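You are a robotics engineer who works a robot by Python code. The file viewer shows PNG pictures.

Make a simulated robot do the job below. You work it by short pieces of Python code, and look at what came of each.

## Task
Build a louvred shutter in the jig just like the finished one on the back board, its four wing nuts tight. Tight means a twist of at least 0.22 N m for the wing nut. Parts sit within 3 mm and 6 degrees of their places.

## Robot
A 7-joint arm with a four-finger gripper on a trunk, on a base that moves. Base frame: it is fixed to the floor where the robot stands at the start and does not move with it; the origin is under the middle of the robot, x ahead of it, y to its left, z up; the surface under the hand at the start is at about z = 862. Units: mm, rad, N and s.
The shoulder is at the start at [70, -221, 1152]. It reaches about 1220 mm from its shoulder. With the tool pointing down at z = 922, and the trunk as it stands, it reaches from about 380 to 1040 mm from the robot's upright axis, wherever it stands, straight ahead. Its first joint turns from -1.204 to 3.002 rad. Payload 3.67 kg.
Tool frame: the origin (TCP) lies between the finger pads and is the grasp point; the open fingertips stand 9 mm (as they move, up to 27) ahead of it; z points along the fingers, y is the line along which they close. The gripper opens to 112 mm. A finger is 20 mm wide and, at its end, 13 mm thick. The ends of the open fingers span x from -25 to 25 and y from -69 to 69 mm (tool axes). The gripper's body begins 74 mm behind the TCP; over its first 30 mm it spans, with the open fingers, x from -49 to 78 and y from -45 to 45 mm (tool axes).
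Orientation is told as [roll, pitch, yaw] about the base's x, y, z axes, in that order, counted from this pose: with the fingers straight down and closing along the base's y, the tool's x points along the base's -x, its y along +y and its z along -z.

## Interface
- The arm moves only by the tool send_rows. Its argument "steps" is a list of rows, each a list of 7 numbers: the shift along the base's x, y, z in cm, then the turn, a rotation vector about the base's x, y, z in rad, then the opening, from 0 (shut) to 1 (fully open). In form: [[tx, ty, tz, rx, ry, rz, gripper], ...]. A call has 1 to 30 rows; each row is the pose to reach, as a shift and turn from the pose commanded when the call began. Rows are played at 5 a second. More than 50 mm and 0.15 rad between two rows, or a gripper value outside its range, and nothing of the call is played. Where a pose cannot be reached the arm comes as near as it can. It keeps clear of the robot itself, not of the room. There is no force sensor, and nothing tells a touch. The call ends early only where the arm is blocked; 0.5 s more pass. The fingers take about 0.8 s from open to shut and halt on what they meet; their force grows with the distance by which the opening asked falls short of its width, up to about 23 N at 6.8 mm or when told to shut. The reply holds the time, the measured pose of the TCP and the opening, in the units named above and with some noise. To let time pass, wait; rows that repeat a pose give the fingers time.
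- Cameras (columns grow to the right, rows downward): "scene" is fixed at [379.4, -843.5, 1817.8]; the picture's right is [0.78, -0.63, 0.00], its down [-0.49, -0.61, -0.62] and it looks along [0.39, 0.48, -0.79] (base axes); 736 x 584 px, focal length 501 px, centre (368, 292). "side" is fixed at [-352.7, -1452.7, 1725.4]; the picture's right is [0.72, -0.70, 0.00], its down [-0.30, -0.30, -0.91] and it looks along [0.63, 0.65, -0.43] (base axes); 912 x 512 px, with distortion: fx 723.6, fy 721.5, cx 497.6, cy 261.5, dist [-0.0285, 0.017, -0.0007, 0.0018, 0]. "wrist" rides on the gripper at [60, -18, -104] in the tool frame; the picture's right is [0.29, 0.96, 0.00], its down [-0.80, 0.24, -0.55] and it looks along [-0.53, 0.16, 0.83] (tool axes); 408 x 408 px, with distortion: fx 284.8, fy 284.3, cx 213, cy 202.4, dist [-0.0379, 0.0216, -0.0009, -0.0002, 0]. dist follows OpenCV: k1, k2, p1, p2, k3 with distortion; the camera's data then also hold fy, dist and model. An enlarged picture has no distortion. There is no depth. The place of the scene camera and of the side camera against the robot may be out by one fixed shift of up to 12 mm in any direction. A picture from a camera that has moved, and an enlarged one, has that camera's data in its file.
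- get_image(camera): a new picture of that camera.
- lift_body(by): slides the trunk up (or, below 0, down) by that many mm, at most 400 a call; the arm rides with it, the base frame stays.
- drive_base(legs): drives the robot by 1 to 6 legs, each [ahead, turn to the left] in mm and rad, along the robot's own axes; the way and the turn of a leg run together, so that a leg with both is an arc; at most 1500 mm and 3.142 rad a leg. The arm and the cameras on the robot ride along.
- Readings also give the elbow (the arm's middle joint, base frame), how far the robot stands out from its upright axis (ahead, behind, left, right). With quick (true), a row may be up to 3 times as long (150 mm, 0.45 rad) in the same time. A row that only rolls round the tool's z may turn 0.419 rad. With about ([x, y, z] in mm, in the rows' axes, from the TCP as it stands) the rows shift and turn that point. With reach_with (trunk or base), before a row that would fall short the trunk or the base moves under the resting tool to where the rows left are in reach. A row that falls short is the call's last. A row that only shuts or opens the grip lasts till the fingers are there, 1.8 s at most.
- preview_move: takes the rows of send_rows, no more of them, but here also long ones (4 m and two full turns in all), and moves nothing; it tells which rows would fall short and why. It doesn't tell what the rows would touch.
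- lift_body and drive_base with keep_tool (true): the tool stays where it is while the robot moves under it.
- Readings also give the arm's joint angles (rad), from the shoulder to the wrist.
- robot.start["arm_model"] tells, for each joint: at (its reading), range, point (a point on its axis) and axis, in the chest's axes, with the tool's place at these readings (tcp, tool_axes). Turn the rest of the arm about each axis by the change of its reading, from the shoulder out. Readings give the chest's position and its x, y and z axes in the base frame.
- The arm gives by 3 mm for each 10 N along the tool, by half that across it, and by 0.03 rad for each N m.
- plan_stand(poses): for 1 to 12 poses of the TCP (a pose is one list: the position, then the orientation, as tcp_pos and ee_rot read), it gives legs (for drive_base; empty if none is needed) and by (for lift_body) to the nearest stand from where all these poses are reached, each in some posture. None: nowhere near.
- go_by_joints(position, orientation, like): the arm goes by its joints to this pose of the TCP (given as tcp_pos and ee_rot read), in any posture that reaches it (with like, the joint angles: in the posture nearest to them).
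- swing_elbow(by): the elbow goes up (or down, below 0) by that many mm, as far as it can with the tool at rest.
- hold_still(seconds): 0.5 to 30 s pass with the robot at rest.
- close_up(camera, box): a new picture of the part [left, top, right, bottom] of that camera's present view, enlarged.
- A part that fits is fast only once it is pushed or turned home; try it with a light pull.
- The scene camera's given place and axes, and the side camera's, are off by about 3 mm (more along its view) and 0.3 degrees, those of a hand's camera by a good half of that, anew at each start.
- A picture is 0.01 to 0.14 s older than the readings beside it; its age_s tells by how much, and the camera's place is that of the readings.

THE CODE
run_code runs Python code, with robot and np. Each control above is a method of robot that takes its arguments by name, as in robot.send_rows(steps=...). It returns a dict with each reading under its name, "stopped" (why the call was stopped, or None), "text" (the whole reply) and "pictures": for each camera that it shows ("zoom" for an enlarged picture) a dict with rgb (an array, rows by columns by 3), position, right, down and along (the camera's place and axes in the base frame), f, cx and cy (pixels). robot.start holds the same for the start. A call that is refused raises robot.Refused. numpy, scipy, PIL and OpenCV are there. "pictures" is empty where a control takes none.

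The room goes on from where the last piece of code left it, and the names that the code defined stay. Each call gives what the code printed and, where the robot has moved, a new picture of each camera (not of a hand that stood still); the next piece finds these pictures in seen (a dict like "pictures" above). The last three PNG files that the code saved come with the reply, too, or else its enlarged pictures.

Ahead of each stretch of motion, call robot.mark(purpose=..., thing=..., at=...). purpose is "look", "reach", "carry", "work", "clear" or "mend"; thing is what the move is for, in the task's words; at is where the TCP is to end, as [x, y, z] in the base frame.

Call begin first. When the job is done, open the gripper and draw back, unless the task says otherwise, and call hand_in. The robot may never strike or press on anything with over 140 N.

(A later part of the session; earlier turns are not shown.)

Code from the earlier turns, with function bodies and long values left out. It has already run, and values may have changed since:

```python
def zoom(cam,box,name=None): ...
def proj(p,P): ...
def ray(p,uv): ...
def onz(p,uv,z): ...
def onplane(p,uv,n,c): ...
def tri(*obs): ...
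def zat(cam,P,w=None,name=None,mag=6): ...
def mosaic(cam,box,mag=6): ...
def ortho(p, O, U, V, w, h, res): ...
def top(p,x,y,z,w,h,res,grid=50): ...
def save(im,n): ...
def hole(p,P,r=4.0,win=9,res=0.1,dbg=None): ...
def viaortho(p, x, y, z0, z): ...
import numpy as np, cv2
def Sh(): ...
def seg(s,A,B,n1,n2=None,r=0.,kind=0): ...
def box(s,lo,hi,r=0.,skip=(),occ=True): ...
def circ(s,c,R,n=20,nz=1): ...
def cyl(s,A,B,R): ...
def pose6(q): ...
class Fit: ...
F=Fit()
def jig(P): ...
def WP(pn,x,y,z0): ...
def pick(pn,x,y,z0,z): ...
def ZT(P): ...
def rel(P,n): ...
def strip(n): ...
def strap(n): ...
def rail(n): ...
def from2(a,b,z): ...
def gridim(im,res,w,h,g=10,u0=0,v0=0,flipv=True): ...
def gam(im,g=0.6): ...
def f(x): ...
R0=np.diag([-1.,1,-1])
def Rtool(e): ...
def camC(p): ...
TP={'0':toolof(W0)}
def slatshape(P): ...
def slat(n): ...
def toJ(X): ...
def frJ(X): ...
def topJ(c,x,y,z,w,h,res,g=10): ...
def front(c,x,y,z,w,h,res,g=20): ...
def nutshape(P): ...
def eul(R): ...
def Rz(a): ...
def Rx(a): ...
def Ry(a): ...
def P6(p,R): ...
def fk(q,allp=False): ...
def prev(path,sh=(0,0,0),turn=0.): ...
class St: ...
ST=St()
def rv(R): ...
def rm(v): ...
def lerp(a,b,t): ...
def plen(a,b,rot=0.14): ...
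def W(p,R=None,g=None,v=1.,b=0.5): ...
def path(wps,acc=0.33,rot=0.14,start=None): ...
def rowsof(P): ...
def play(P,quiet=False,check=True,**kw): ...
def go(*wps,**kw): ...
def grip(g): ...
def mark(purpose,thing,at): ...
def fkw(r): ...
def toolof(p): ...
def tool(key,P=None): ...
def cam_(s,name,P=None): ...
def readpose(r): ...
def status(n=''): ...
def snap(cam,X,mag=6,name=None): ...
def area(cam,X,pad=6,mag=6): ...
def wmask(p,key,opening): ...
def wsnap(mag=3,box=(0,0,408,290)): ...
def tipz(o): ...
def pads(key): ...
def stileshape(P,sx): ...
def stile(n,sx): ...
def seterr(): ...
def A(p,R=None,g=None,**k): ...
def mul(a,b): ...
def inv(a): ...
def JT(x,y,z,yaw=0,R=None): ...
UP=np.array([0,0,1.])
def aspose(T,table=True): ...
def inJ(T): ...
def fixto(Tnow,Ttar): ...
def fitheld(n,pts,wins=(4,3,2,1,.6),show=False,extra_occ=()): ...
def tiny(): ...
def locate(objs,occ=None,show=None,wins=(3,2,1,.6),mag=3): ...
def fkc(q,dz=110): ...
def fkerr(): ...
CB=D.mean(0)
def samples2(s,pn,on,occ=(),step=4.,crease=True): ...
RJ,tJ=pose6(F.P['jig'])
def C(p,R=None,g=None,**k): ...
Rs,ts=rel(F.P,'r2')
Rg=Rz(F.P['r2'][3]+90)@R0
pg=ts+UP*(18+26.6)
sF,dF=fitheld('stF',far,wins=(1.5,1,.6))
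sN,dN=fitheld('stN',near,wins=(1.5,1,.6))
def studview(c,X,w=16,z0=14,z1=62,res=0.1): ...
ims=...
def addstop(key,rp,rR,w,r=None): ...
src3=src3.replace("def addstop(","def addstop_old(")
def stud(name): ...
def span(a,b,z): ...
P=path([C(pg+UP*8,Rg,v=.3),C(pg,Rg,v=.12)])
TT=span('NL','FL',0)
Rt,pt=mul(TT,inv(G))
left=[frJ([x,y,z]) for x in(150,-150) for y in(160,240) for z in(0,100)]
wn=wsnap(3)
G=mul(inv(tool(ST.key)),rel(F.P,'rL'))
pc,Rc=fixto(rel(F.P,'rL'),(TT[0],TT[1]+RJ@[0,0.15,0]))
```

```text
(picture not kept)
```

```python
d=RJ@np.array([0.7,0.8,0]);c=ST.cp.copy();R1=Rz(0.1)@ST.cR
go(W(c+d-UP*1.0,R1,v=.02,b=.3),W(c+d-UP*5.5,R1,v=.04));fkerr()
F.P['rL']=aspose(mul(tool(ST.key),G));fitheld('rL',left);tiny()
```

```text
#25 t=53.9 rows 5 tool [679.46  85.35 922.17] err [ 0.12 -0.96  1.14] rot [ 0.05 -0.18 -0.07] open 43.3 q [ 2.31  0.04  0.29  2.1  -0.8  -0.33  1.14]
   fk err [ 0.62 -0.66  1.5 ] [ 0.08 -0.14 -0.09] elbow [591.8, -77.0, 1589.2] chest [70.8, 9.0, 1262.6]
rL [680.09  85.37  26.57 -84.99   0.22   0.21] +- [0.08 0.15 0.09 0.05 0.03 0.11]
S25_56/rL n262 0.16; D25_57/rL n261 0.10
rL in jig [  0.02 198.2   14.49 -89.89   0.22   0.21]
at 54 s; pictures: scene, wrist, side, t1.png
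```

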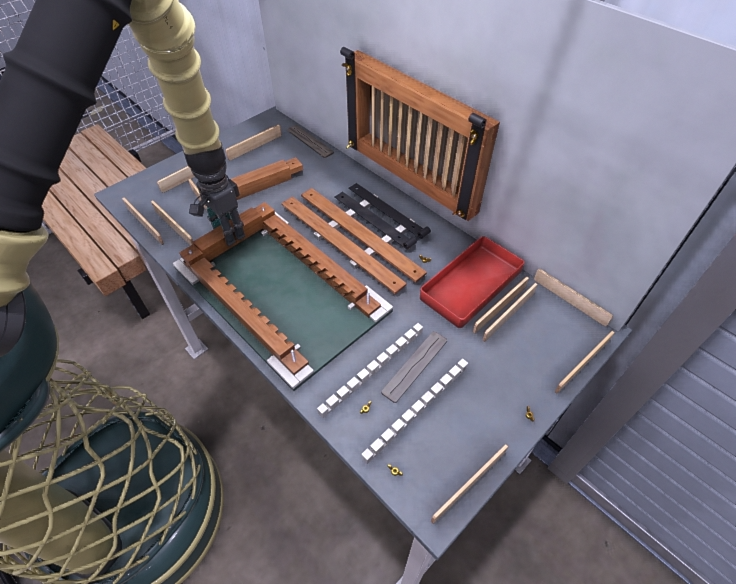

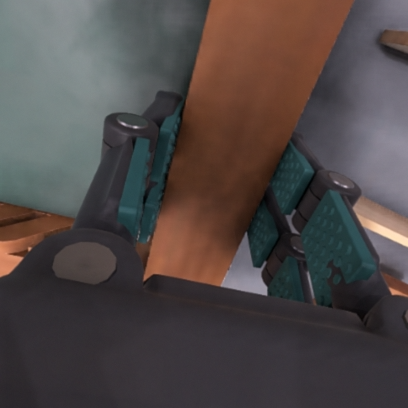

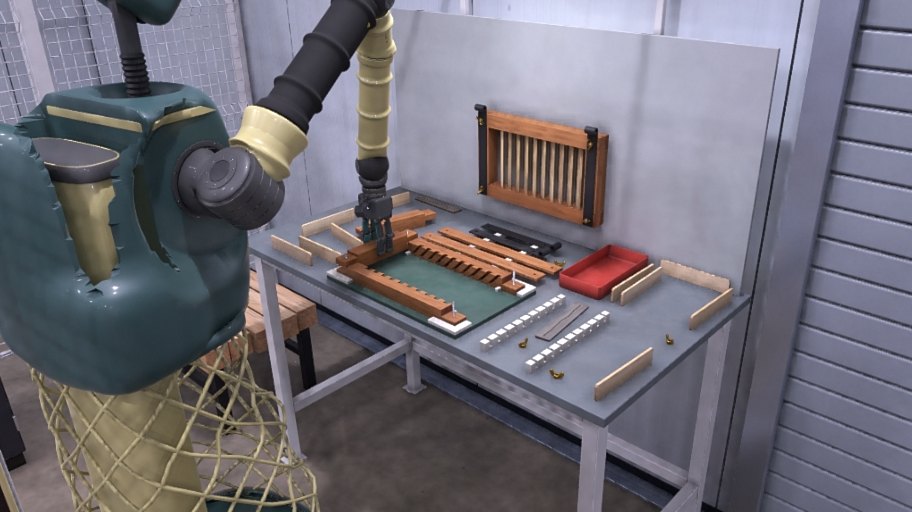

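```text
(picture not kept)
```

```python
E0=np.array([0.0,-0.2,1.2])
mark('carry','left rail',ST.cp-UP*14)
go(W(ST.cp-UP*15,v=.12));fkerr()
assert (ST.p-ST.cp)[2]<4
SD=RJ@np.array([0,-1,1])/np.sqrt(2);SN=RJ@np.array([0,1,1])/np.sqrt(2)   # up the slot; normal of a slat's upper face
def slotpose(i):
    y=-144.7+32*i+(4.1-18)
    a=rel(F.P,'stN');b=rel(F.P,'stF');a=a[1]+a[0]@[0,y,4.1];b=b[1]+b[0]@[0,y,4.1];d=b-a
    return Rz(np.degrees(np.arctan2(d[1],d[0])))@Rx(45)@Rz(-90),(a+b)/2
DEP=14.
def slatgrasp(n,off=0.,pitch=0.):
    Rs,ts=rel(F.P,n);Rg=Rz(F.P[n][3]+90)@Ry(-pitch)@R0
    tip=ts+Rs@[0,off,39.4-DEP];return Rg,tip-Rg[:,2]*25.7
def fetch(n,off=0.,pitch=0.,first=None,op=22,close=True,h=85):
    Rg,pg=slatgrasp(n,off,pitch);mark('reach','slat',pg)
    w=list(first or [])+[C(pg+UP*h,Rg,op,b=.7),C(pg+UP*26,Rg,v=.5)]
    if close:
        P=path(w+[C(pg+UP*6,Rg,v=.2),C(pg,Rg,v=.08)]);P.append((P[-1][0],P[-1][1],0));play(P)
    else: go(*w,C(pg+UP*20,Rg,v=.06))
    ST.G=mul(inv((Rg,pg)),rel(F.P,n));ST.Rg,ST.pg=Rg,pg
def bring(i,lift=85,mid=()):
    assert 3<ST.open<8,ST.open
    Rt,pt=mul(slotpose(i),inv(ST.G));mark('carry','slat',pt)
    go(W(ST.cp+UP*lift,v=.7,b=.45),*mid,C(pt+SD*75+UP*42,Rt,b=.7),C(pt+SD*62-SN*.5,Rt,v=.4),C(pt+SD*52-SN*.5,Rt,v=.08))
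    n='L%d'%i;F.P[n]=aspose(mul(tool(ST.key),ST.G));F.objs[n]=slat(n);return n
def sloterr(n,i):
    R,t=mul(inv(slotpose(i)),rel(F.P,n));e=[(t+R@[0,k*95,0]) for k in(-1,1)]
    print('slot %d: along slat %.2f | near end: up-face %.2f, out %.2f | far end: %.2f, %.2f | twist %.2f'%(i,t[1],e[0][0]*-1,e[0][2],e[1][0]*-1,e[1][2],np.degrees(rv(R))[1]));return t,e
def lookslat(i,show=False,wins=(4,3,2,1,.6),wrist=True):
    n='L%d'%i;R,t=rel(F.P,n);pts=[t+R@[0,y,z] for y in(-110,110) for z in(-15,50)]
    sn=area('scene',pts,pad=2);dn=area('side',pts,pad=2);occ=['stF','stN','rL','hand']
    F.solve([(sn,n),(dn,n)],[n],wins=wins,occ=occ,step=2.5);sloterr(n,i)
    if show: save(F.draw(sn,[n],occ=occ,maxw=700),'t1.png');save(F.draw(dn,[n],occ=occ,maxw=700),'t2.png')
    else: tiny()
    return sn,dn
def hand(P):
    s=Sh();o=ST.open/2;tz=tipz(ST.open);seg(s,[0,0,-100],[0,0,-101],[1,0,0])
    for lo,hi in[([-50,-46,-175],[50,46,-72]),([45,-40,-135],[88,3,-88]),([-72,-25,-165],[-45,25,-95]),([-52,-52,-300],[52,52,-170]),([-26,-o-19,-75],[26,o+19,tz-40]),([-25.5,o,tz-45],[25.5,o+13.5,tz]),([-25.5,-o-13.5,tz-45],[25.5,-o,tz])]: s['box'].append((np.array(lo,float),np.array(hi,float)))
    return s,tool(ST.key,P)
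F.objs['hand']=hand
mark('clear','left rail',ST.cp+UP*60)
play(grip(58),quiet=True)
fetch('slG',first=[W(ST.cp+UP*75,b=.45)],h=75);fkerr()
bring(0);fkerr()
fitheld('rL',left,wins=(10,6,3,1.5,.7)) if False else None
F.P['rL']=aspose(span('NL','FL',0))
lookslat(0,show=True)
```

```text
#26 t=55.0 rows 4 tool [680.06  86.49 908.45] err [0.73 0.17 2.43] rot [-0.   -0.08 -0.1 ] open 43.3 q [ 2.29  0.02  0.28  2.09 -0.8  -0.31  1.14]
   fk err [ 1.11 -0.46  2.38] [-0.05 -0.03 -0.13] elbow [598.4, -67.1, 1578.0] chest [70.9, 9.1, 1262.6]
#28 t=59.3 rows 16 tool [726.57 415.2  900.68] err [ 1.04 -0.82  0.42] rot [ 0.27 -0.01  0.21] open 6.0 q [ 2.04 -0.27  0.56  1.41 -0.59 -0.73  1.15]
   fk err [ 1.8  -1.36  2.19] [0.3  0.03 0.17] elbow [594.9, 96.0, 1457.5] chest [70.9, 9.3, 1262.9]
#29 t=63.3 rows 18 tool [691.   -26.56 940.04] err [1.21 0.19 2.28] rot [-0.16  0.03  0.11] open 6.0 q [ 2.22  0.97  0.36  2.17 -0.41 -0.28  0.1 ]
   fk err [2.38 0.09 2.59] [-0.21  0.09 -0.02] elbow [569.3, -512.0, 1417.2] chest [70.9, 8.7, 1262.4]
L0 [696.07  27.07  42.68 -84.26  -1.49  44.16] +- [4.84 7.59 4.31 0.64 1.01 0.23]
D29_59/L0 n82 0.04
slot 0: along slat 10.94 | near end: up-face 4.01, out 36.15 | far end: 5.35, 29.81 | twist -0.84
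at 63 s; pictures: scene, wrist, side, t1.png, t2.png
```

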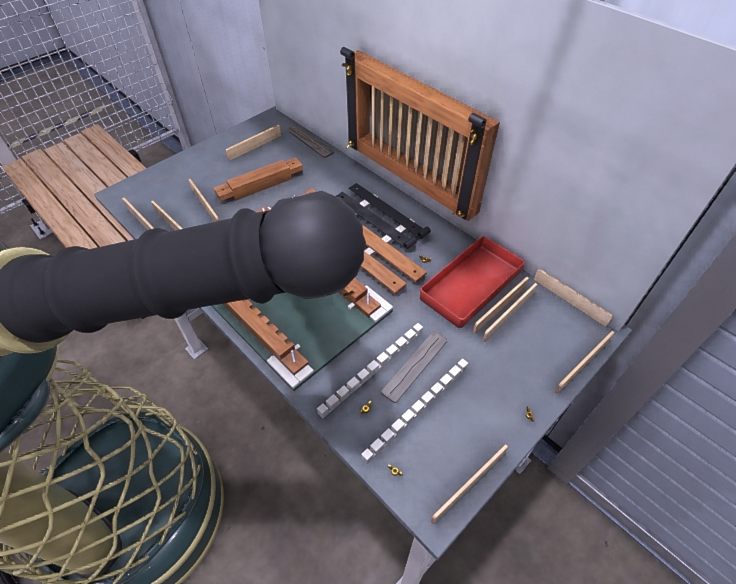

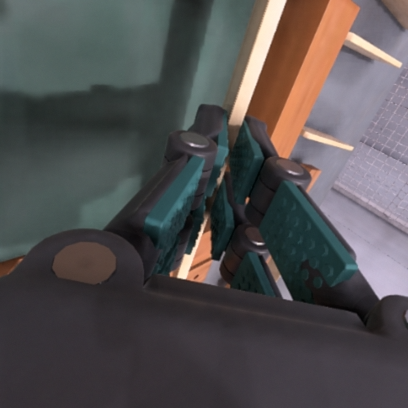

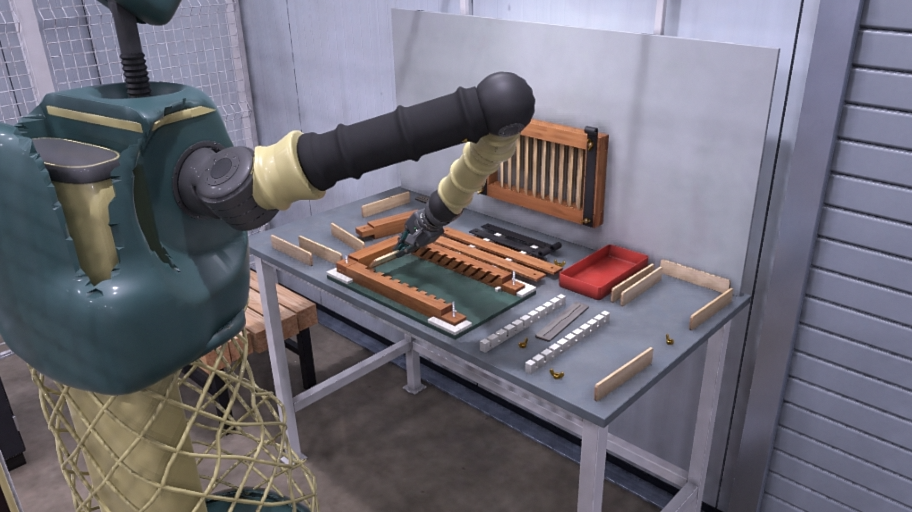

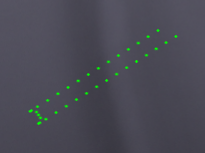

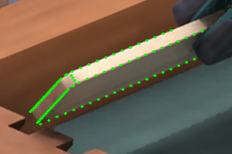

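```python
def holdobj(n,shape,G,sd):
    key=ST.key;F.P['d'+n]=np.zeros(6);F.prior['d'+n]=(np.zeros(6),np.array(sd,float))
    def f(P):
        c=P['d'+n];return shape(P),mul(mul(tool(key,P),G),(rm(np.radians(c[3:])),c[:3]))
    F.objs[n]=f
def poseof(n): return F.objs[n](F.P)[1]
def sloterr(T,i):
    R,t=mul(inv(slotpose(i)),T);e=[(t+R@[0,k*95,0]) for k in(-1,1)]
    print('slot %d: along slat %.2f | near end: up-face %.2f, out %.2f | far end: %.2f, %.2f | twist %.2f'%(i,t[1],-e[0][0],e[0][2],-e[1][0],e[1][2],np.degrees(rv(R))[1]));return t,e
DONE=[]
def lookslat(i,show=False,wins=(3,2,1,.6)):
    holdobj('H',slatshape,ST.G,[.15,1.2,1.2,.5,.4,.15]);R,t=poseof('H');pts=[t+R@[0,y,z] for y in(-110,110) for z in(-15,50)]
    sloterr((R,t),i)
    dn=area('side',pts,pad=2);wn=wsnap(3);env=['stF','stN','rL']+DONE[-3:]
    F.solve([(wn,o) for o in env+['jig','H']],['T'+ST.key,'dH'],wins=wins,occ=env+['H'],step=2.5,verbose=False);Mw=list(F.Ms)
    F.solve([(dn,'H')],['T'+ST.key,'dH'],wins=wins,occ=env+['hand'],step=2.5,keep=Mw)
    print('; '.join('%s n%d %.2f'%(M['on'],len(M['i']),np.median(abs(F.resid(M,F.P,{})))) for M in Mw))
    seterr();ST.H=poseof('H');res=sloterr(ST.H,i)
    if show: save(F.draw(wn,env+['H','jig'],occ=env+['H'],maxw=800,boxp=(0,0,1224,870)),'t1.png');save(F.draw(dn,['H'],occ=env+['hand'],scale=2,pad=60,maxw=700),'t2.png')
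    else: tiny()
    return res
dl=area('side',left,pad=2)
F.prior['rL']=(F.P['rL'].copy(),[.4,.4,3,.2,1,1])
F.solve([(dl,'rL')],[('rL',[0,1,2,3])],wins=(2,1,.6),occ=['stF','stN','hand']);print(inJ(rel(F.P,'rL')))
lookslat(0,show=True)
```

```text
rL [680.14  85.18  12.74 -84.91   0.     0.  ] +- [0.22 0.34 0.19 0.08]
D29_60/rL n172 0.06
[  0.06 198.01   0.65 -89.81   0.     0.  ]
slot 0: along slat 0.98 | near end: up-face 0.24, out 52.75 | far end: 0.39, 52.38 | twist -0.16
T29 [-0.5  -0.15 -0.26 -0.    0.03  0.  ] +- [0.32 0.44 0.24 0.05 0.05 0.06]
dH [ 0.02  0.03 -0.68 -0.15 -0.36 -0.03] +- [0.12 0.74 0.7  0.36 0.16 0.11]
D29_61/H n84 0.06
stF n2 0.32; rL n41 0.05; H n25 0.03
err [0.7  0.04 2.02] [-0.16  0.06  0.11]
slot 0: along slat 0.48 | near end: up-face 0.05, out 52.23 | far end: 0.03, 51.32 | twist -0.52
at 63 s; pictures: t1.png, t2.png
```

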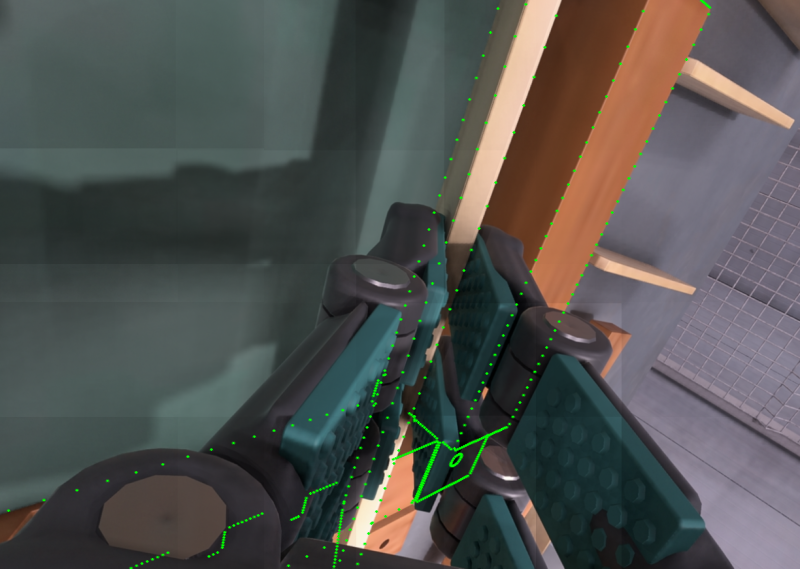

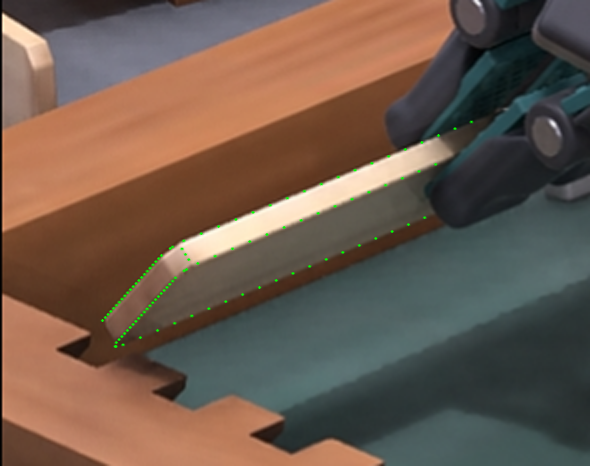

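```python
def insert(i,k=0.6):
    R,t=mul(inv(slotpose(i)),ST.H);n=-t[0];out=t[2]
    d=-(RJ[:,0]*t[1]+SN*(n+0.2))*k
    c=ST.cp+d;e0=tool(ST.key)[1]-ST.cp;G=mul(inv(tool(ST.key)),ST.H)
    go(W(c-SD*4,v=.07,b=.3),W(c-SD*14,v=.1),W(c-SD*(out-4),v=.25),W(c-SD*(out+0.2),v=.08))
    e=ST.p-ST.cp-e0;print('  lag along slot %.1f, up-face %.1f, along slat %.1f'%(e@SD,e@SN,e@RJ[:,0]))
    ST.G=G;return e@SD
insert(0)
lookslat(0,show=True)
```

```text
#30 t=65.2 rows 8 tool [687.1    9.74 903.26] err [0.72 0.   2.36] rot [0.13 0.13 0.04] open 6.0 q [ 2.07  0.91  0.45  2.15 -0.39 -0.19  0.08]
  lag along slot 0.3, up-face 0.2, along slat 0.0
slot 0: along slat 0.38 | near end: up-face 0.53, out 0.48 | far end: 0.23, -0.36 | twist -0.22
T30 [ 0.01 -0.09 -0.16 -0.   -0.    0.  ] +- [0.6  0.46 0.21 0.06 0.06 0.06]
dH [-0.06  0.   -0.01  0.09  0.11 -0.01] +- [0.12 1.19 0.82 0.45 0.21 0.12]
D30_64/H n37 0.06
rL n37 0.05; H n25 0.07
err [ 0.73 -0.09  2.2 ] [0.13 0.12 0.04]
slot 0: along slat 0.38 | near end: up-face 0.43, out 0.27 | far end: 0.10, -0.27 | twist -0.11
at 65 s; pictures: scene, wrist, side, t1.png, t2.png
```

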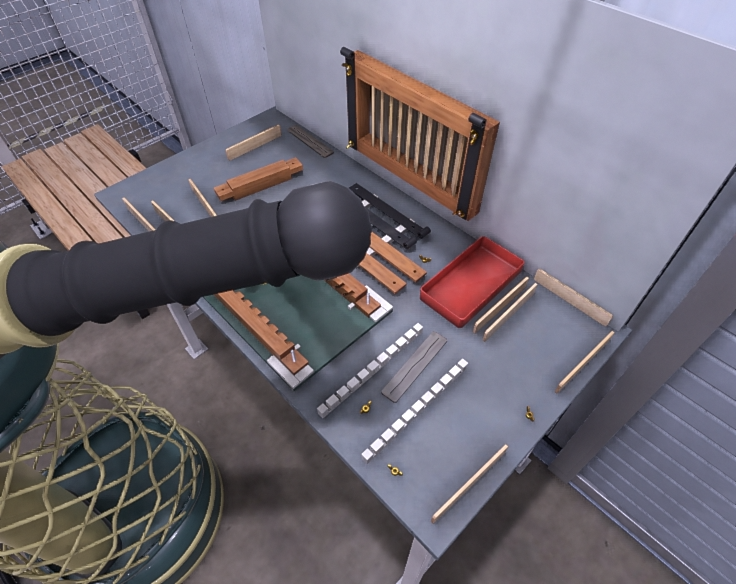

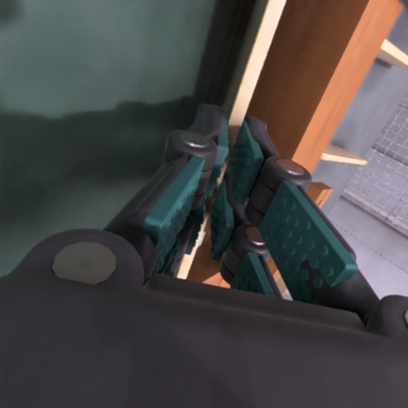

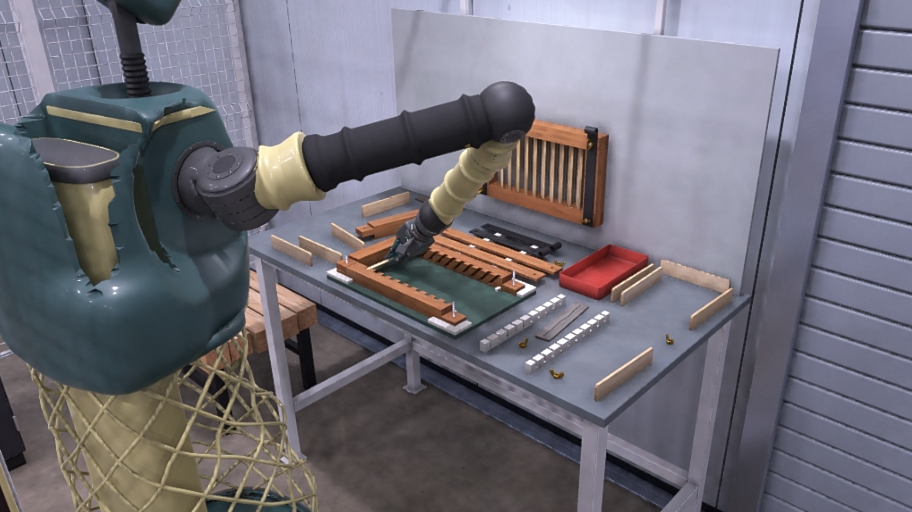

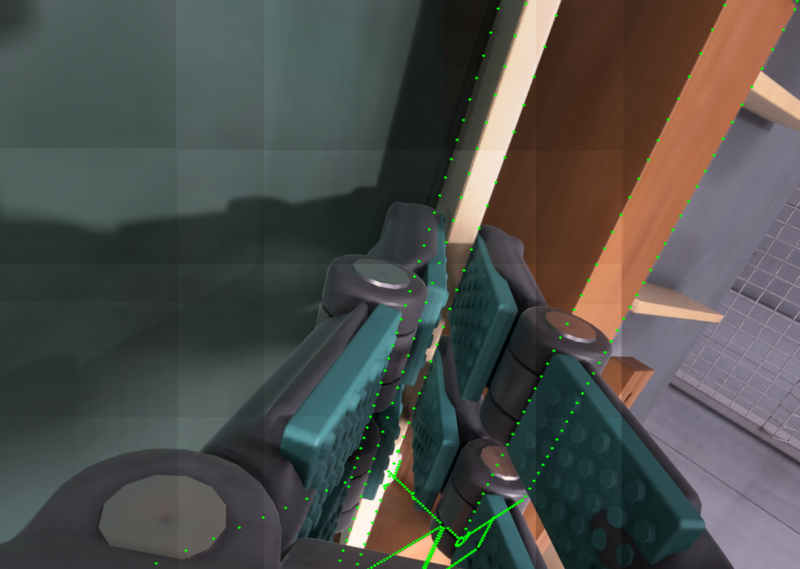

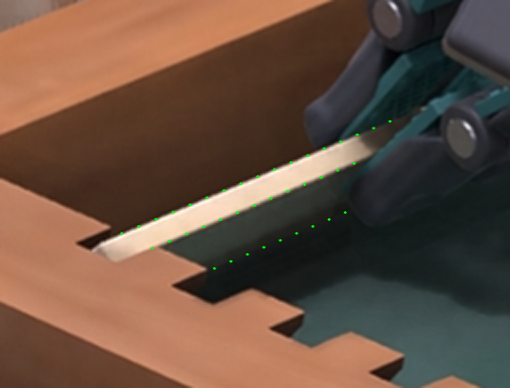

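```python
E0=np.array([0.5,-0.2,1.6])
def leave(i):
    mark('clear','slat',ST.cp+SD*30);play(grip(16),quiet=True)
    n='L%d'%i;F.P[n]=aspose(slotpose(i));F.objs[n]=slat(n);DONE.append(n)
    return [W(ST.cp+SD*38,v=.5,b=.45),W(ST.cp+SD*38+UP*62,b=.6)]
def seated(i,show=False):
    """look at a slat in its slots from the two fixed cameras"""
    n='L%d'%i;R,t=rel(F.P,n);pts=[t+R@[0,y,z] for y in(-110,110) for z in(-15,50)]
    sn=area('scene',pts,pad=2);dn=area('side',pts,pad=2);occ=['stF','stN','rL','hand']+DONE
    F.prior[n]=(F.P[n].copy(),[1,2,2,.5,1,2])
    F.solve([(sn,n),(dn,n)],[n],wins=(2.5,1.5,1,.6),occ=occ,step=2.5,verbose=False);print([(M['pn'],len(M['i']),round(float(np.median(abs(F.resid(M,F.P,{})))),2)) for M in F.Ms]);sloterr(rel(F.P,n),i)
    if show: save(F.draw(sn,[n],occ=occ,maxw=600,pad=50),'t3.png')
fetch('slF',off=-15,first=leave(0),h=80);fkerr()
seated(0,show=True)
bring(1)
lookslat(1)
```

```text
#32 t=70.7 rows 21 tool [933.56 422.79 898.63] err [-1.09  1.55 -1.23] rot [-0.33 -0.15  0.15] open 5.9 q [ 1.77 -0.34  0.24  0.71 -0.2  -1.06  0.72]
   fk err [-1.27  1.29 -0.09] [-0.27 -0.05  0.23] elbow [611.8, 125.7, 1326.9] chest [69.8, 9.5, 1262.4]
[('S32_67', 115, 0.05), ('D32_68', 89, 0.05)]
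slot 0: along slat -0.10 | near end: up-face 0.47, out 1.32 | far end: 0.24, 1.68 | twist 0.49
#33 t=75.2 rows 20 tool [676.72 -59.13 938.22] err [-0.4   0.84  0.87] rot [-0.04  0.18  0.09] open 5.9 q [ 2.3   1.02  0.26  2.2  -0.4  -0.3   0.03]
slot 1: along slat -1.13 | near end: up-face -0.15, out 50.96 | far end: -0.37, 50.32 | twist -0.02
T33 [ 0.19 -0.31  0.52  0.   -0.01  0.02] +- [0.16 0.37 0.25 0.05 0.05 0.06]
dH [ 0.03  0.44  1.1  -0.2  -0.58  0.05] +- [0.13 0.72 0.75 0.41 0.18 0.11]
D33_69/H n73 0.22
stF n1 0.54; stN n32 0.09; rL n76 0.08; L0 n26 0.16; jig n4 0.04; H n25 0.17
err [-0.2   0.53  1.38] [-0.04  0.17  0.11]
slot 1: along slat -0.53 | near end: up-face -0.16, out 53.00 | far end: -0.15, 51.67 | twist -0.61
at 75 s; pictures: scene, wrist, side, t3.png, t1.png
```

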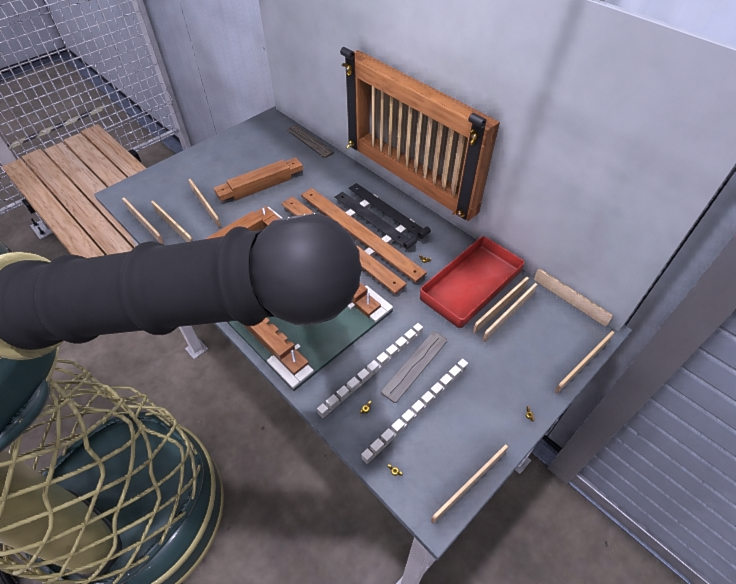

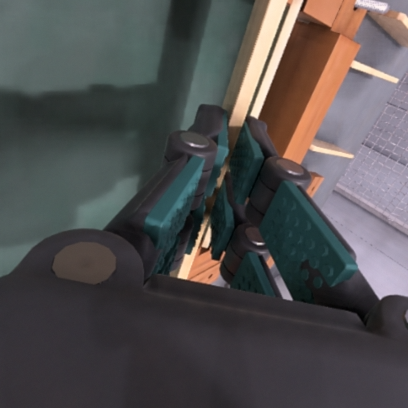

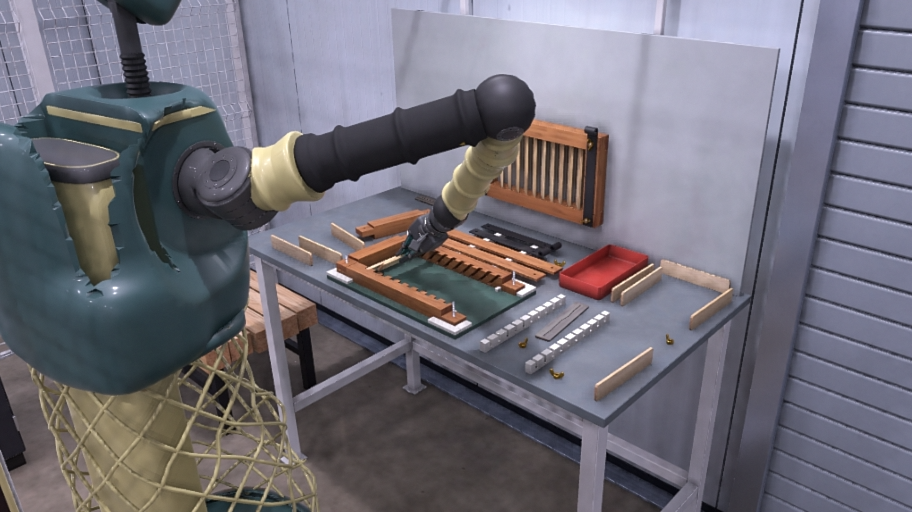

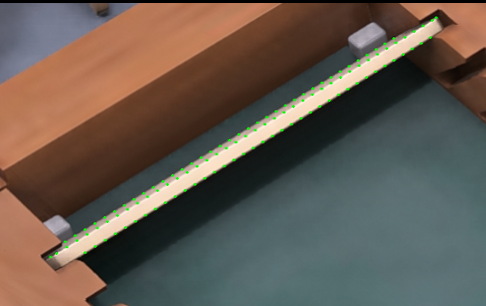

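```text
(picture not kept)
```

```python
def okay(res):
    t,e=res;assert abs(t[1])<2.2 and all(-2.2<-v[0]<1.8 for v in e),'look first'
lag=insert(1);assert lag<3
fetch('slH',first=leave(1),h=80)
seated(1)
bring(2,lift=80)
res=lookslat(2)
```

```text
#34 t=77.0 rows 8 tool [674.24 -22.38 901.63] err [-0.02  0.58  1.45] rot [ 0.16  0.09 -0.02] open 5.9 q [ 2.12  0.97  0.38  2.18 -0.37 -0.21  0.01]
  lag along slot 0.0, up-face 0.1, along slat 0.2
#36 t=82.7 rows 21 tool [696.07 267.06 900.56] err [0.81 0.35 0.69] rot [ 0.28 -0.05  0.26] open 6.2 q [ 2.15 -0.08  0.52  1.79 -0.8  -0.55 -0.12]
[('S36_72', 117, 0.07), ('D36_73', 101, 0.07)]
slot 1: along slat -0.22 | near end: up-face 0.21, out 1.72 | far end: 0.02, 1.96 | twist 0.14
#37 t=87.0 rows 19 tool [695.68 -91.03 939.52] err [ 0.86 -0.52  2.17] rot [-0.01  0.05  0.34] open 6.2 q [ 2.34  1.08  0.22  2.15 -0.41 -0.39  0.01]
slot 2: along slat -0.07 | near end: up-face -0.69, out 53.11 | far end: -0.02, 52.19 | twist -0.01
T37 [-0.25 -0.22 -0.32 -0.01  0.01  0.  ] +- [0.2  0.32 0.23 0.04 0.05 0.05]
dH [-0.    0.22  0.22 -0.27 -0.2  -0.06] +- [0.12 0.74 0.72 0.38 0.16 0.1 ]
D37_74/H n86 0.15
stF n2 0.62; stN n19 0.09; rL n64 0.09; L0 n48 0.07; L1 n25 0.09; H n24 0.10
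err [ 0.61 -0.74  1.85] [-0.02  0.07  0.34]
slot 2: along slat -0.14 | near end: up-face -0.96, out 53.71 | far end: -0.49, 51.86 | twist -0.21
at 87 s; pictures: scene, wrist, side, t1.png
```

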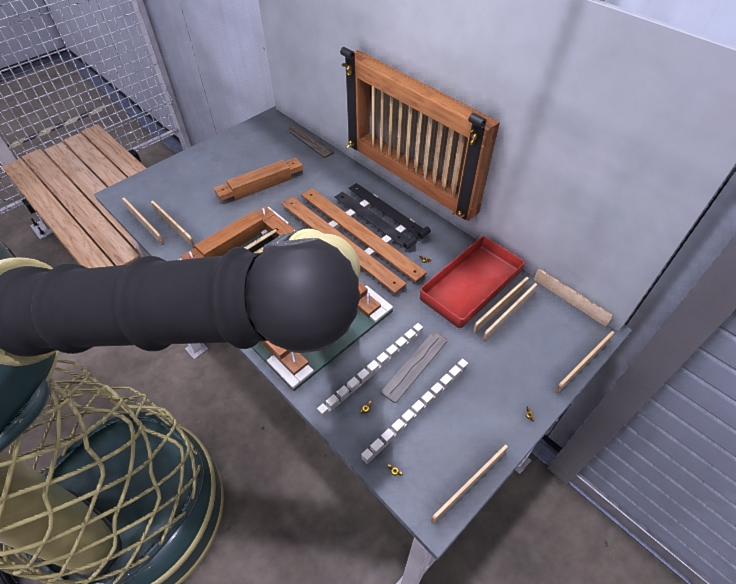

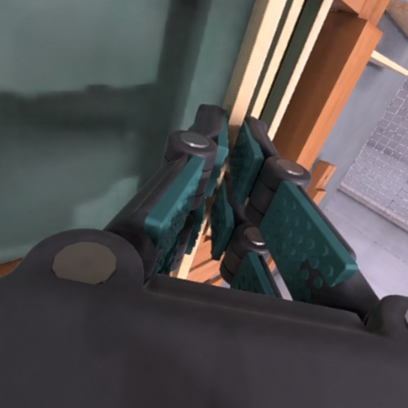

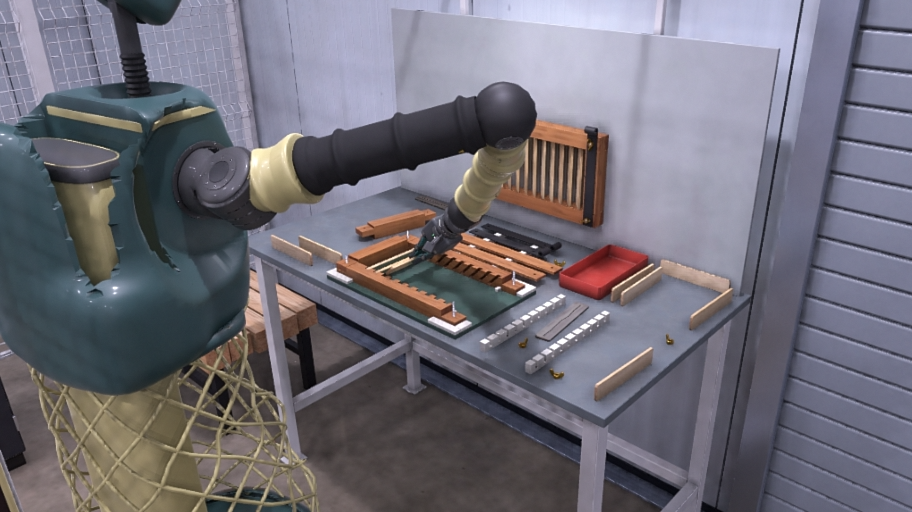

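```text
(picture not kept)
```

```python
def insert(i,k=0.6,over=1.3):
    R,t=mul(inv(slotpose(i)),ST.H);n=-t[0];out=t[2]
    d=-(RJ[:,0]*t[1]+SN*(n+0.2))*k
    c=ST.cp+d;e0=tool(ST.key)[1]-ST.cp;G=mul(inv(tool(ST.key)),ST.H)
    go(W(c-SD*4,v=.07,b=.3),W(c-SD*14,v=.1),W(c-SD*(out-4),v=.25),W(c-SD*(out+over),v=.08))
    e=ST.p-ST.cp-e0;print('  lag along slot %.1f, up-face %.1f, along slat %.1f'%(e@SD,e@SN,e@RJ[:,0]))
    ST.G=G;return e@SD
okay(res);lag=insert(2);assert lag<3.5
fetch('slI',first=leave(2),h=80)
seated(2)
bring(3,lift=85)
res=lookslat(3)
```

```text
#38 t=88.8 rows 8 tool [692.43 -53.6  902.82] err [ 0.81 -1.42  3.49] rot [0.11 0.1  0.35] open 6.2 q [ 2.15  1.02  0.35  2.13 -0.38 -0.29 -0.02]
  lag along slot 1.7, up-face 0.7, along slat 0.1
#40 t=94.5 rows 22 tool [588.76 246.61 901.37] err [-0.99  0.15  1.51] rot [-0.05 -0.06 -0.  ] open 6.2 q [ 2.26 -0.19  0.52  2.02 -0.85 -0.38 -0.09]
[('S40_77', 115, 0.07), ('D40_78', 104, 0.07)]
slot 2: along slat -0.04 | near end: up-face 0.96, out 0.76 | far end: 0.91, 0.92 | twist 0.40
#41 t=99.1 rows 20 tool [ 697.47 -122.64  938.51] err [-0.11 -0.25  1.17] rot [-0.16  0.01 -0.04] open 6.2 q [ 2.41  1.12  0.14  2.14 -0.42 -0.44 -0.03]
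slot 3: along slat -0.76 | near end: up-face -0.87, out 51.67 | far end: -1.02, 51.71 | twist -0.16
T41 [-0.15 -0.87  0.17  0.04 -0.02  0.05] +- [0.21 0.31 0.22 0.04 0.04 0.05]
dH [ 0.08  0.98 -0.18 -0.23 -0.36  0.05] +- [0.12 0.74 0.73 0.37 0.16 0.1 ]
D41_79/H n86 0.07
stF n2 0.26; stN n15 0.25; rL n99 0.14; L0 n43 0.09; L1 n49 0.10; L2 n26 0.11; H n24 0.11
err [-0.26 -1.11  1.34] [-0.13 -0.01  0.01]
slot 3: along slat -0.02 | near end: up-face -1.57, out 52.61 | far end: -1.38, 51.84 | twist -0.49
at 99 s; pictures: scene, wrist, side, t1.png
```

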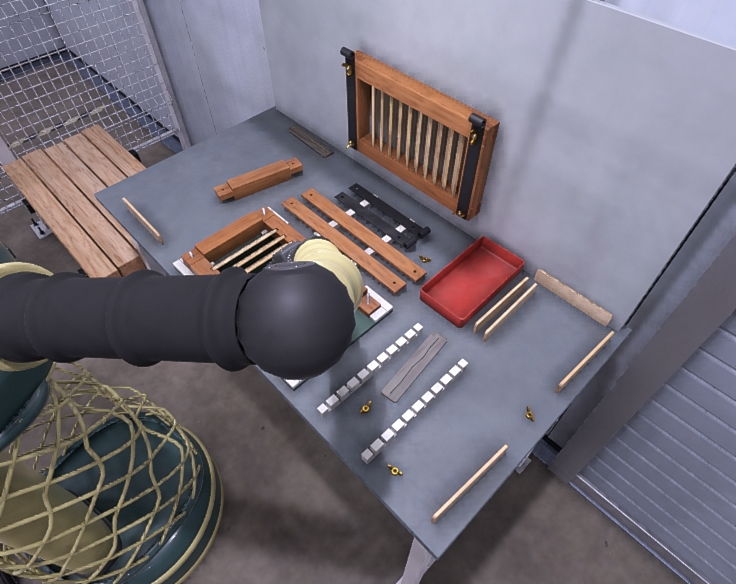

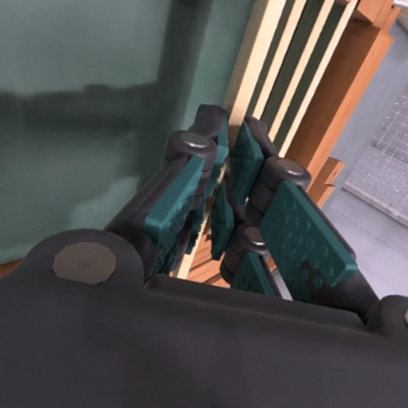

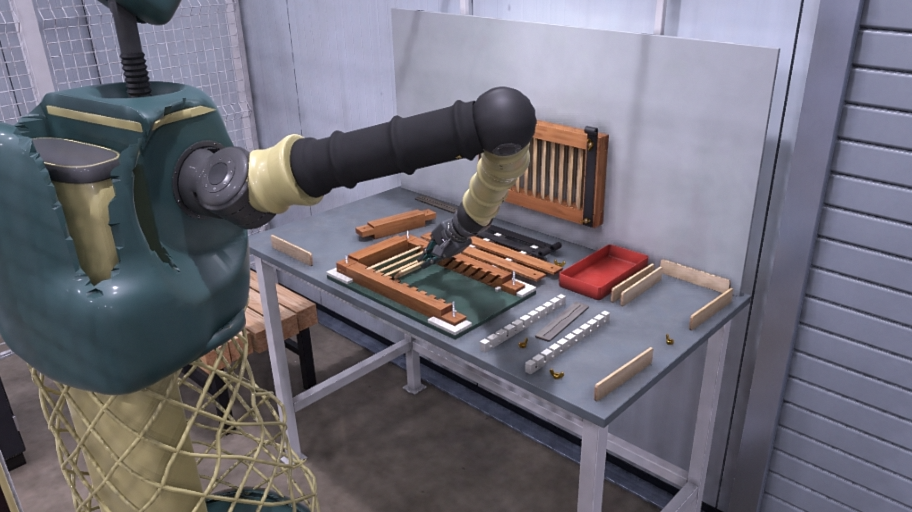

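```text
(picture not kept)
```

```python
okay(res);lag=insert(3,k=0.7,over=0.4);assert lag<3.5
fetch('slJ',first=leave(3),h=80)
seated(3)
bring(4,lift=85)
res=lookslat(4)
```

```text
#42 t=100.9 rows 8 tool [694.33 -85.43 902.6 ] err [-0.03 -0.75  1.84] rot [0.09 0.09 0.13] open 6.2 q [ 2.21  1.07  0.29  2.13 -0.39 -0.34 -0.05]
  lag along slot 0.1, up-face 0.6, along slat 0.3
#44 t=106.6 rows 22 tool [533.4  307.16 899.7 ] err [ 0.98 -1.42 -0.16] rot [-0.13  0.09  0.19] open 6.0 q [ 2.26 -0.3   0.61  1.98 -0.82 -0.41  0.03]
[('S44_82', 115, 0.07), ('D44_83', 106, 0.06)]
slot 3: along slat -0.05 | near end: up-face 1.14, out 0.77 | far end: 0.93, 0.97 | twist 0.34
#45 t=111.2 rows 20 tool [ 701.09 -156.59  936.28] err [ 0.74 -2.31 -1.06] rot [-0.01 -0.11 -0.18] open 6.0 q [ 2.48  1.2   0.09  2.11 -0.5  -0.51 -0.  ]
slot 4: along slat 0.08 | near end: up-face -3.81, out 51.28 | far end: -3.99, 51.97 | twist -0.02
T45 [ 0.49 -0.11  0.77  0.    0.02 -0.  ] +- [0.22 0.32 0.24 0.04 0.04 0.05]
dH [ 0.01  1.05  0.3  -0.27 -0.27  0.  ] +- [0.12 0.76 0.76 0.38 0.16 0.1 ]
D45_84/H n87 0.09
stN n45 0.13; rL n90 0.17; L1 n43 0.15; L2 n50 0.24; L3 n40 0.21; jig n2 0.31; H n24 0.04
err [ 1.23 -2.43 -0.29] [-0.01 -0.09 -0.19]
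slot 4: along slat 1.60 | near end: up-face -3.36, out 52.71 | far end: -3.58, 52.47 | twist -0.29
at 111 s; pictures: scene, wrist, side, t1.png
```

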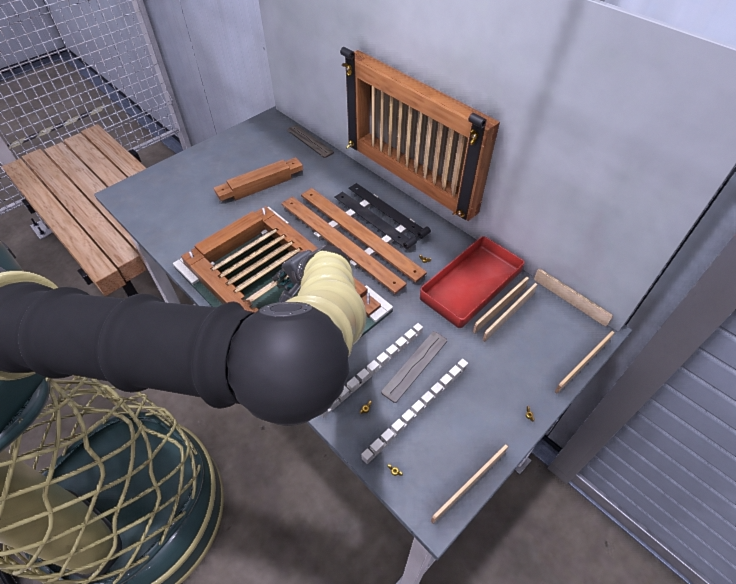

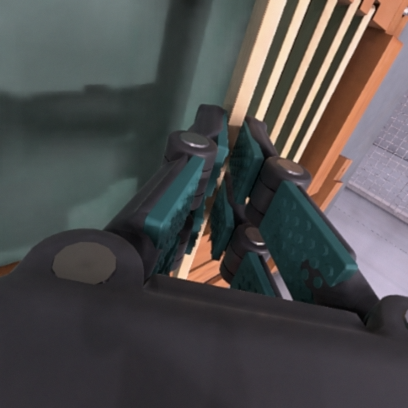

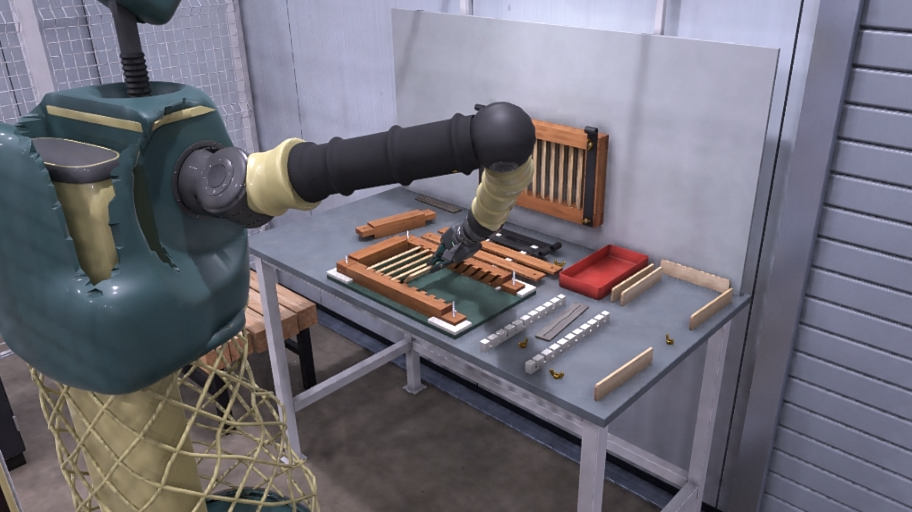

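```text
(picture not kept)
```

```python
fkerr()
ST.G=mul(inv(tool(ST.key)),ST.H)
go(W(ST.cp+SN*1.8-RJ[:,0]*1.1-SD*1.5,v=.025));fkerr()
res=lookslat(4)
```

```text
fk err [ 1.98 -1.15  0.55] [-0.07 -0.16 -0.14] elbow [476.8, -606.1, 1391.8] chest [70.7, 9.5, 1262.7]
#46 t=112.1 rows 3 tool [ 698.56 -154.04  938.39] err [-0.49 -2.    0.84] rot [-0.04 -0.04 -0.13] open 6.0 q [ 2.48  1.19  0.08  2.12 -0.5  -0.5   0.  ]
   fk err [ 0.85 -0.95  1.15] [-0.07 -0.09 -0.15] elbow [476.7, -603.2, 1393.5] chest [70.7, 9.6, 1262.7]
slot 4: along slat -1.24 | near end: up-face -0.38, out 51.73 | far end: -0.60, 51.21 | twist -0.31
T46 [ 0.29 -0.46  0.01 -0.03 -0.   -0.  ] +- [0.24 0.32 0.24 0.04 0.04 0.05]
dH [ 0.    0.76 -0.07 -0.09 -0.06  0.03] +- [0.12 0.76 0.74 0.37 0.15 0.1 ]
D46_87/H n86 0.06
stF n1 0.44; stN n23 0.27; rL n141 0.21; L1 n42 0.15; L2 n49 0.25; L3 n26 0.11; jig n1 0.08; H n24 0.05
err [-0.19 -2.47  0.85] [-0.07 -0.04 -0.13]
slot 4: along slat -0.23 | near end: up-face -0.80, out 52.15 | far end: -0.92, 51.34 | twist -0.41
at 112 s; pictures: scene, wrist, side, t1.png
```

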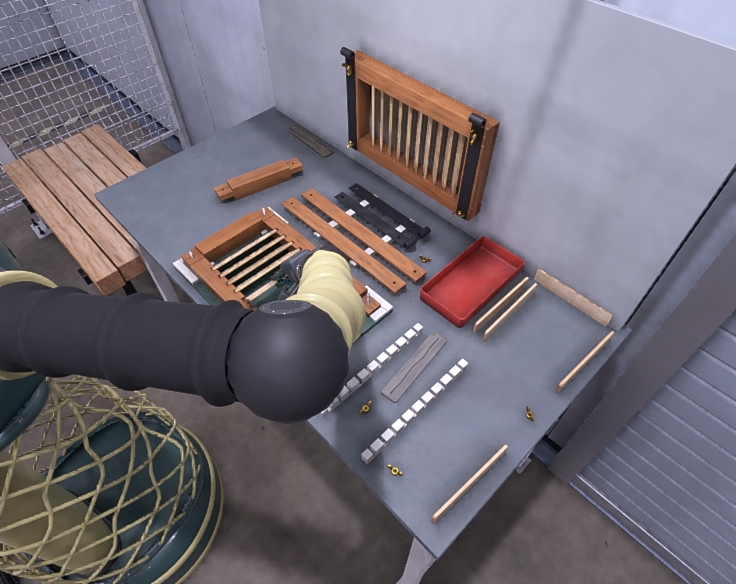

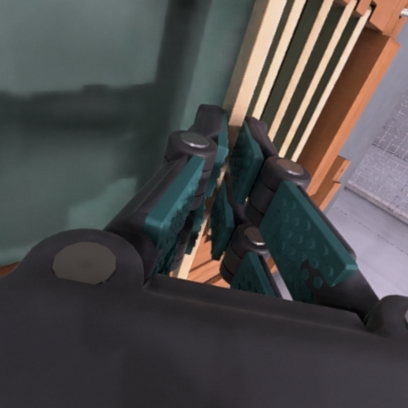

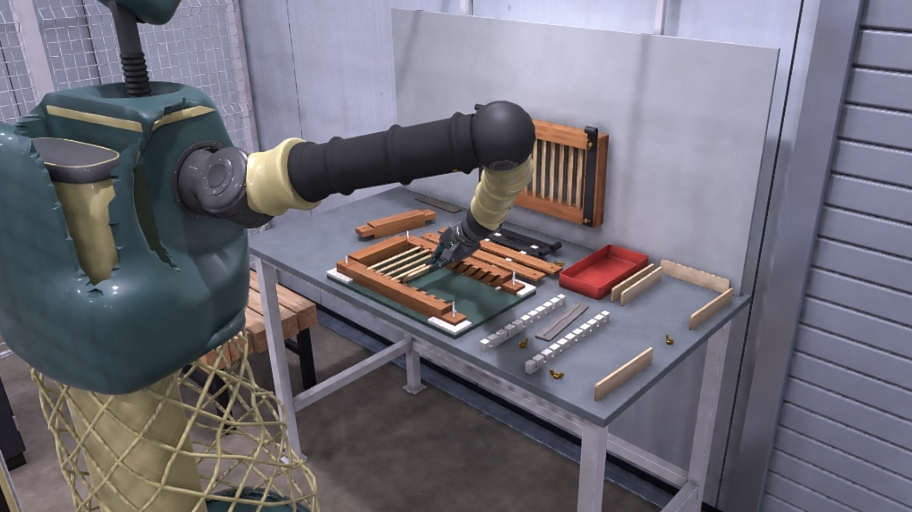

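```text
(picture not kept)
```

```python
E0=np.array([0.3,-0.6,1.3])
okay(res);lag=insert(4,k=0.3,over=0.5);assert lag<3.5
fetch('slB',first=leave(4),h=85)
bring(5,lift=90)
res=lookslat(5)
```

```text
#47 t=113.9 rows 8 tool [ 697.27 -116.85  903.21] err [ 1.32 -1.76  2.46] rot [ 0.07 -0.05 -0.14] open 6.0 q [ 2.26  1.14  0.24  2.11 -0.46 -0.4  -0.03]
  lag along slot 0.7, up-face 1.5, along slat 1.6
#49 t=120.9 rows 23 tool [ 712.69 -732.89  902.46] err [-0.59 -1.08  2.29] rot [-0.19  0.12 -0.02] open 6.3 q [ 2.61  0.87 -0.81  1.6  -0.18 -0.56 -0.7 ]
#50 t=125.7 rows 19 tool [ 703.18 -185.93  938.47] err [-0.13 -0.18  0.84] rot [-0.11 -0.29 -0.05] open 6.3 q [ 2.54  0.96 -0.15  2.09  0.12 -0.51 -0.59]
slot 5: along slat -0.33 | near end: up-face -0.89, out 50.96 | far end: -0.35, 51.75 | twist -0.13
T50 [-0.24  0.16  0.86 -0.02  0.02  0.02] +- [0.22 0.34 0.26 0.04 0.04 0.05]
dH [ 0.11  0.93 -1.43 -0.03  0.01  0.08] +- [0.12 0.8  0.83 0.38 0.18 0.1 ]
D50_90/H n86 0.15
stN n52 0.11; rL n83 0.16; L2 n42 0.21; L3 n48 0.14; L4 n13 0.12; jig n3 0.16; H n24 0.29
err [-0.36 -0.02  1.7 ] [-0.12 -0.27 -0.03]
slot 5: along slat 0.36 | near end: up-face -0.41, out 50.12 | far end: 0.40, 50.71 | twist -0.14
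at 126 s; pictures: scene, wrist, side, t1.png
```

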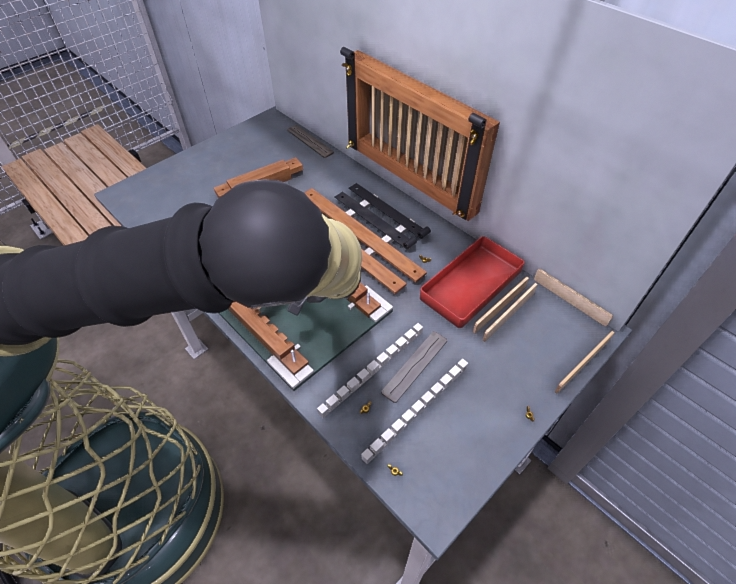

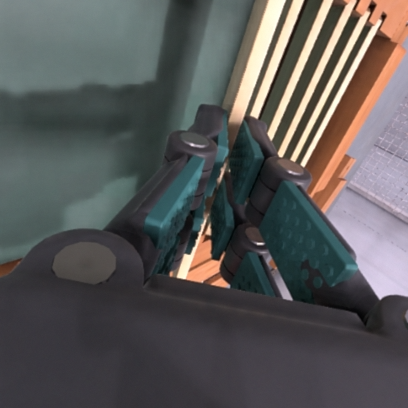

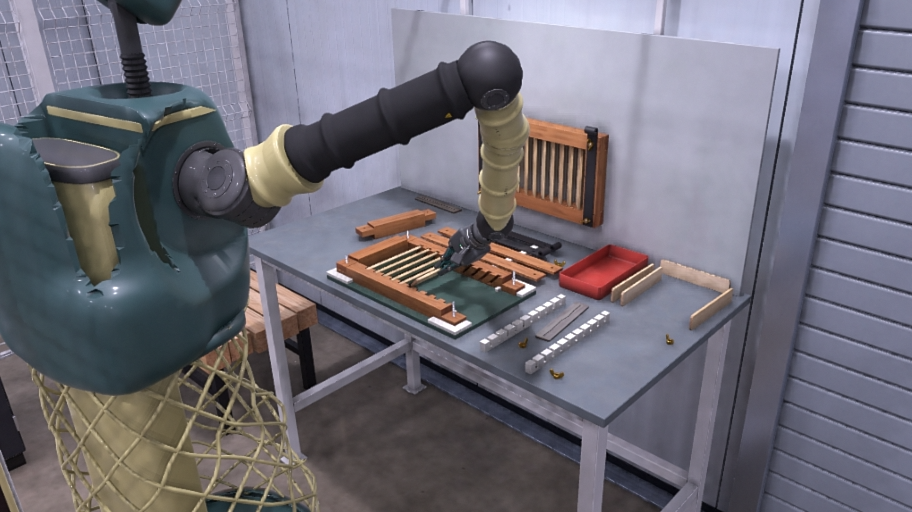

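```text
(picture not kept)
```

```python
okay(res);lag=insert(5,k=0.6,over=0.6);assert lag<3.5
fetch('slE',off=-10,first=leave(5),h=90,op=15,close=False);fkerr()
locate(['slE','slD','slC'],show=700)
```

```text
#51 t=127.7 rows 8 tool [ 699.75 -149.87  904.23] err [-0.27  0.05  2.75] rot [-0.05 -0.02 -0.03] open 6.3 q [ 2.38  0.97 -0.02  2.09  0.13 -0.43 -0.59]
  lag along slot 0.7, up-face 0.8, along slat 0.1
#53 t=133.0 rows 18 tool [1057.04 -521.24  921.01] err [-1.07  0.06  0.85] rot [-0.07  0.    0.09] open 15.9 q [ 1.96  0.64 -0.21  0.92 -0.04 -0.96 -0.46]
   fk err [-1.04 -0.47  1.48] [-0.14  0.04  0.06] elbow [667.9, -373.4, 1389.5] chest [70.8, 8.5, 1262.6]
T53 [-0.    0.18  0.21  0.    0.01 -0.03] +- [0.43 0.13 0.36 0.06 0.06 0.04]
W53/slE n34 0.07; W53/slD n55 0.05; W53/slC n3 0.04
err [-1.08  0.23  1.06] [-0.07  0.01  0.06]
at 133 s; pictures: scene, wrist, side, t1.png
```

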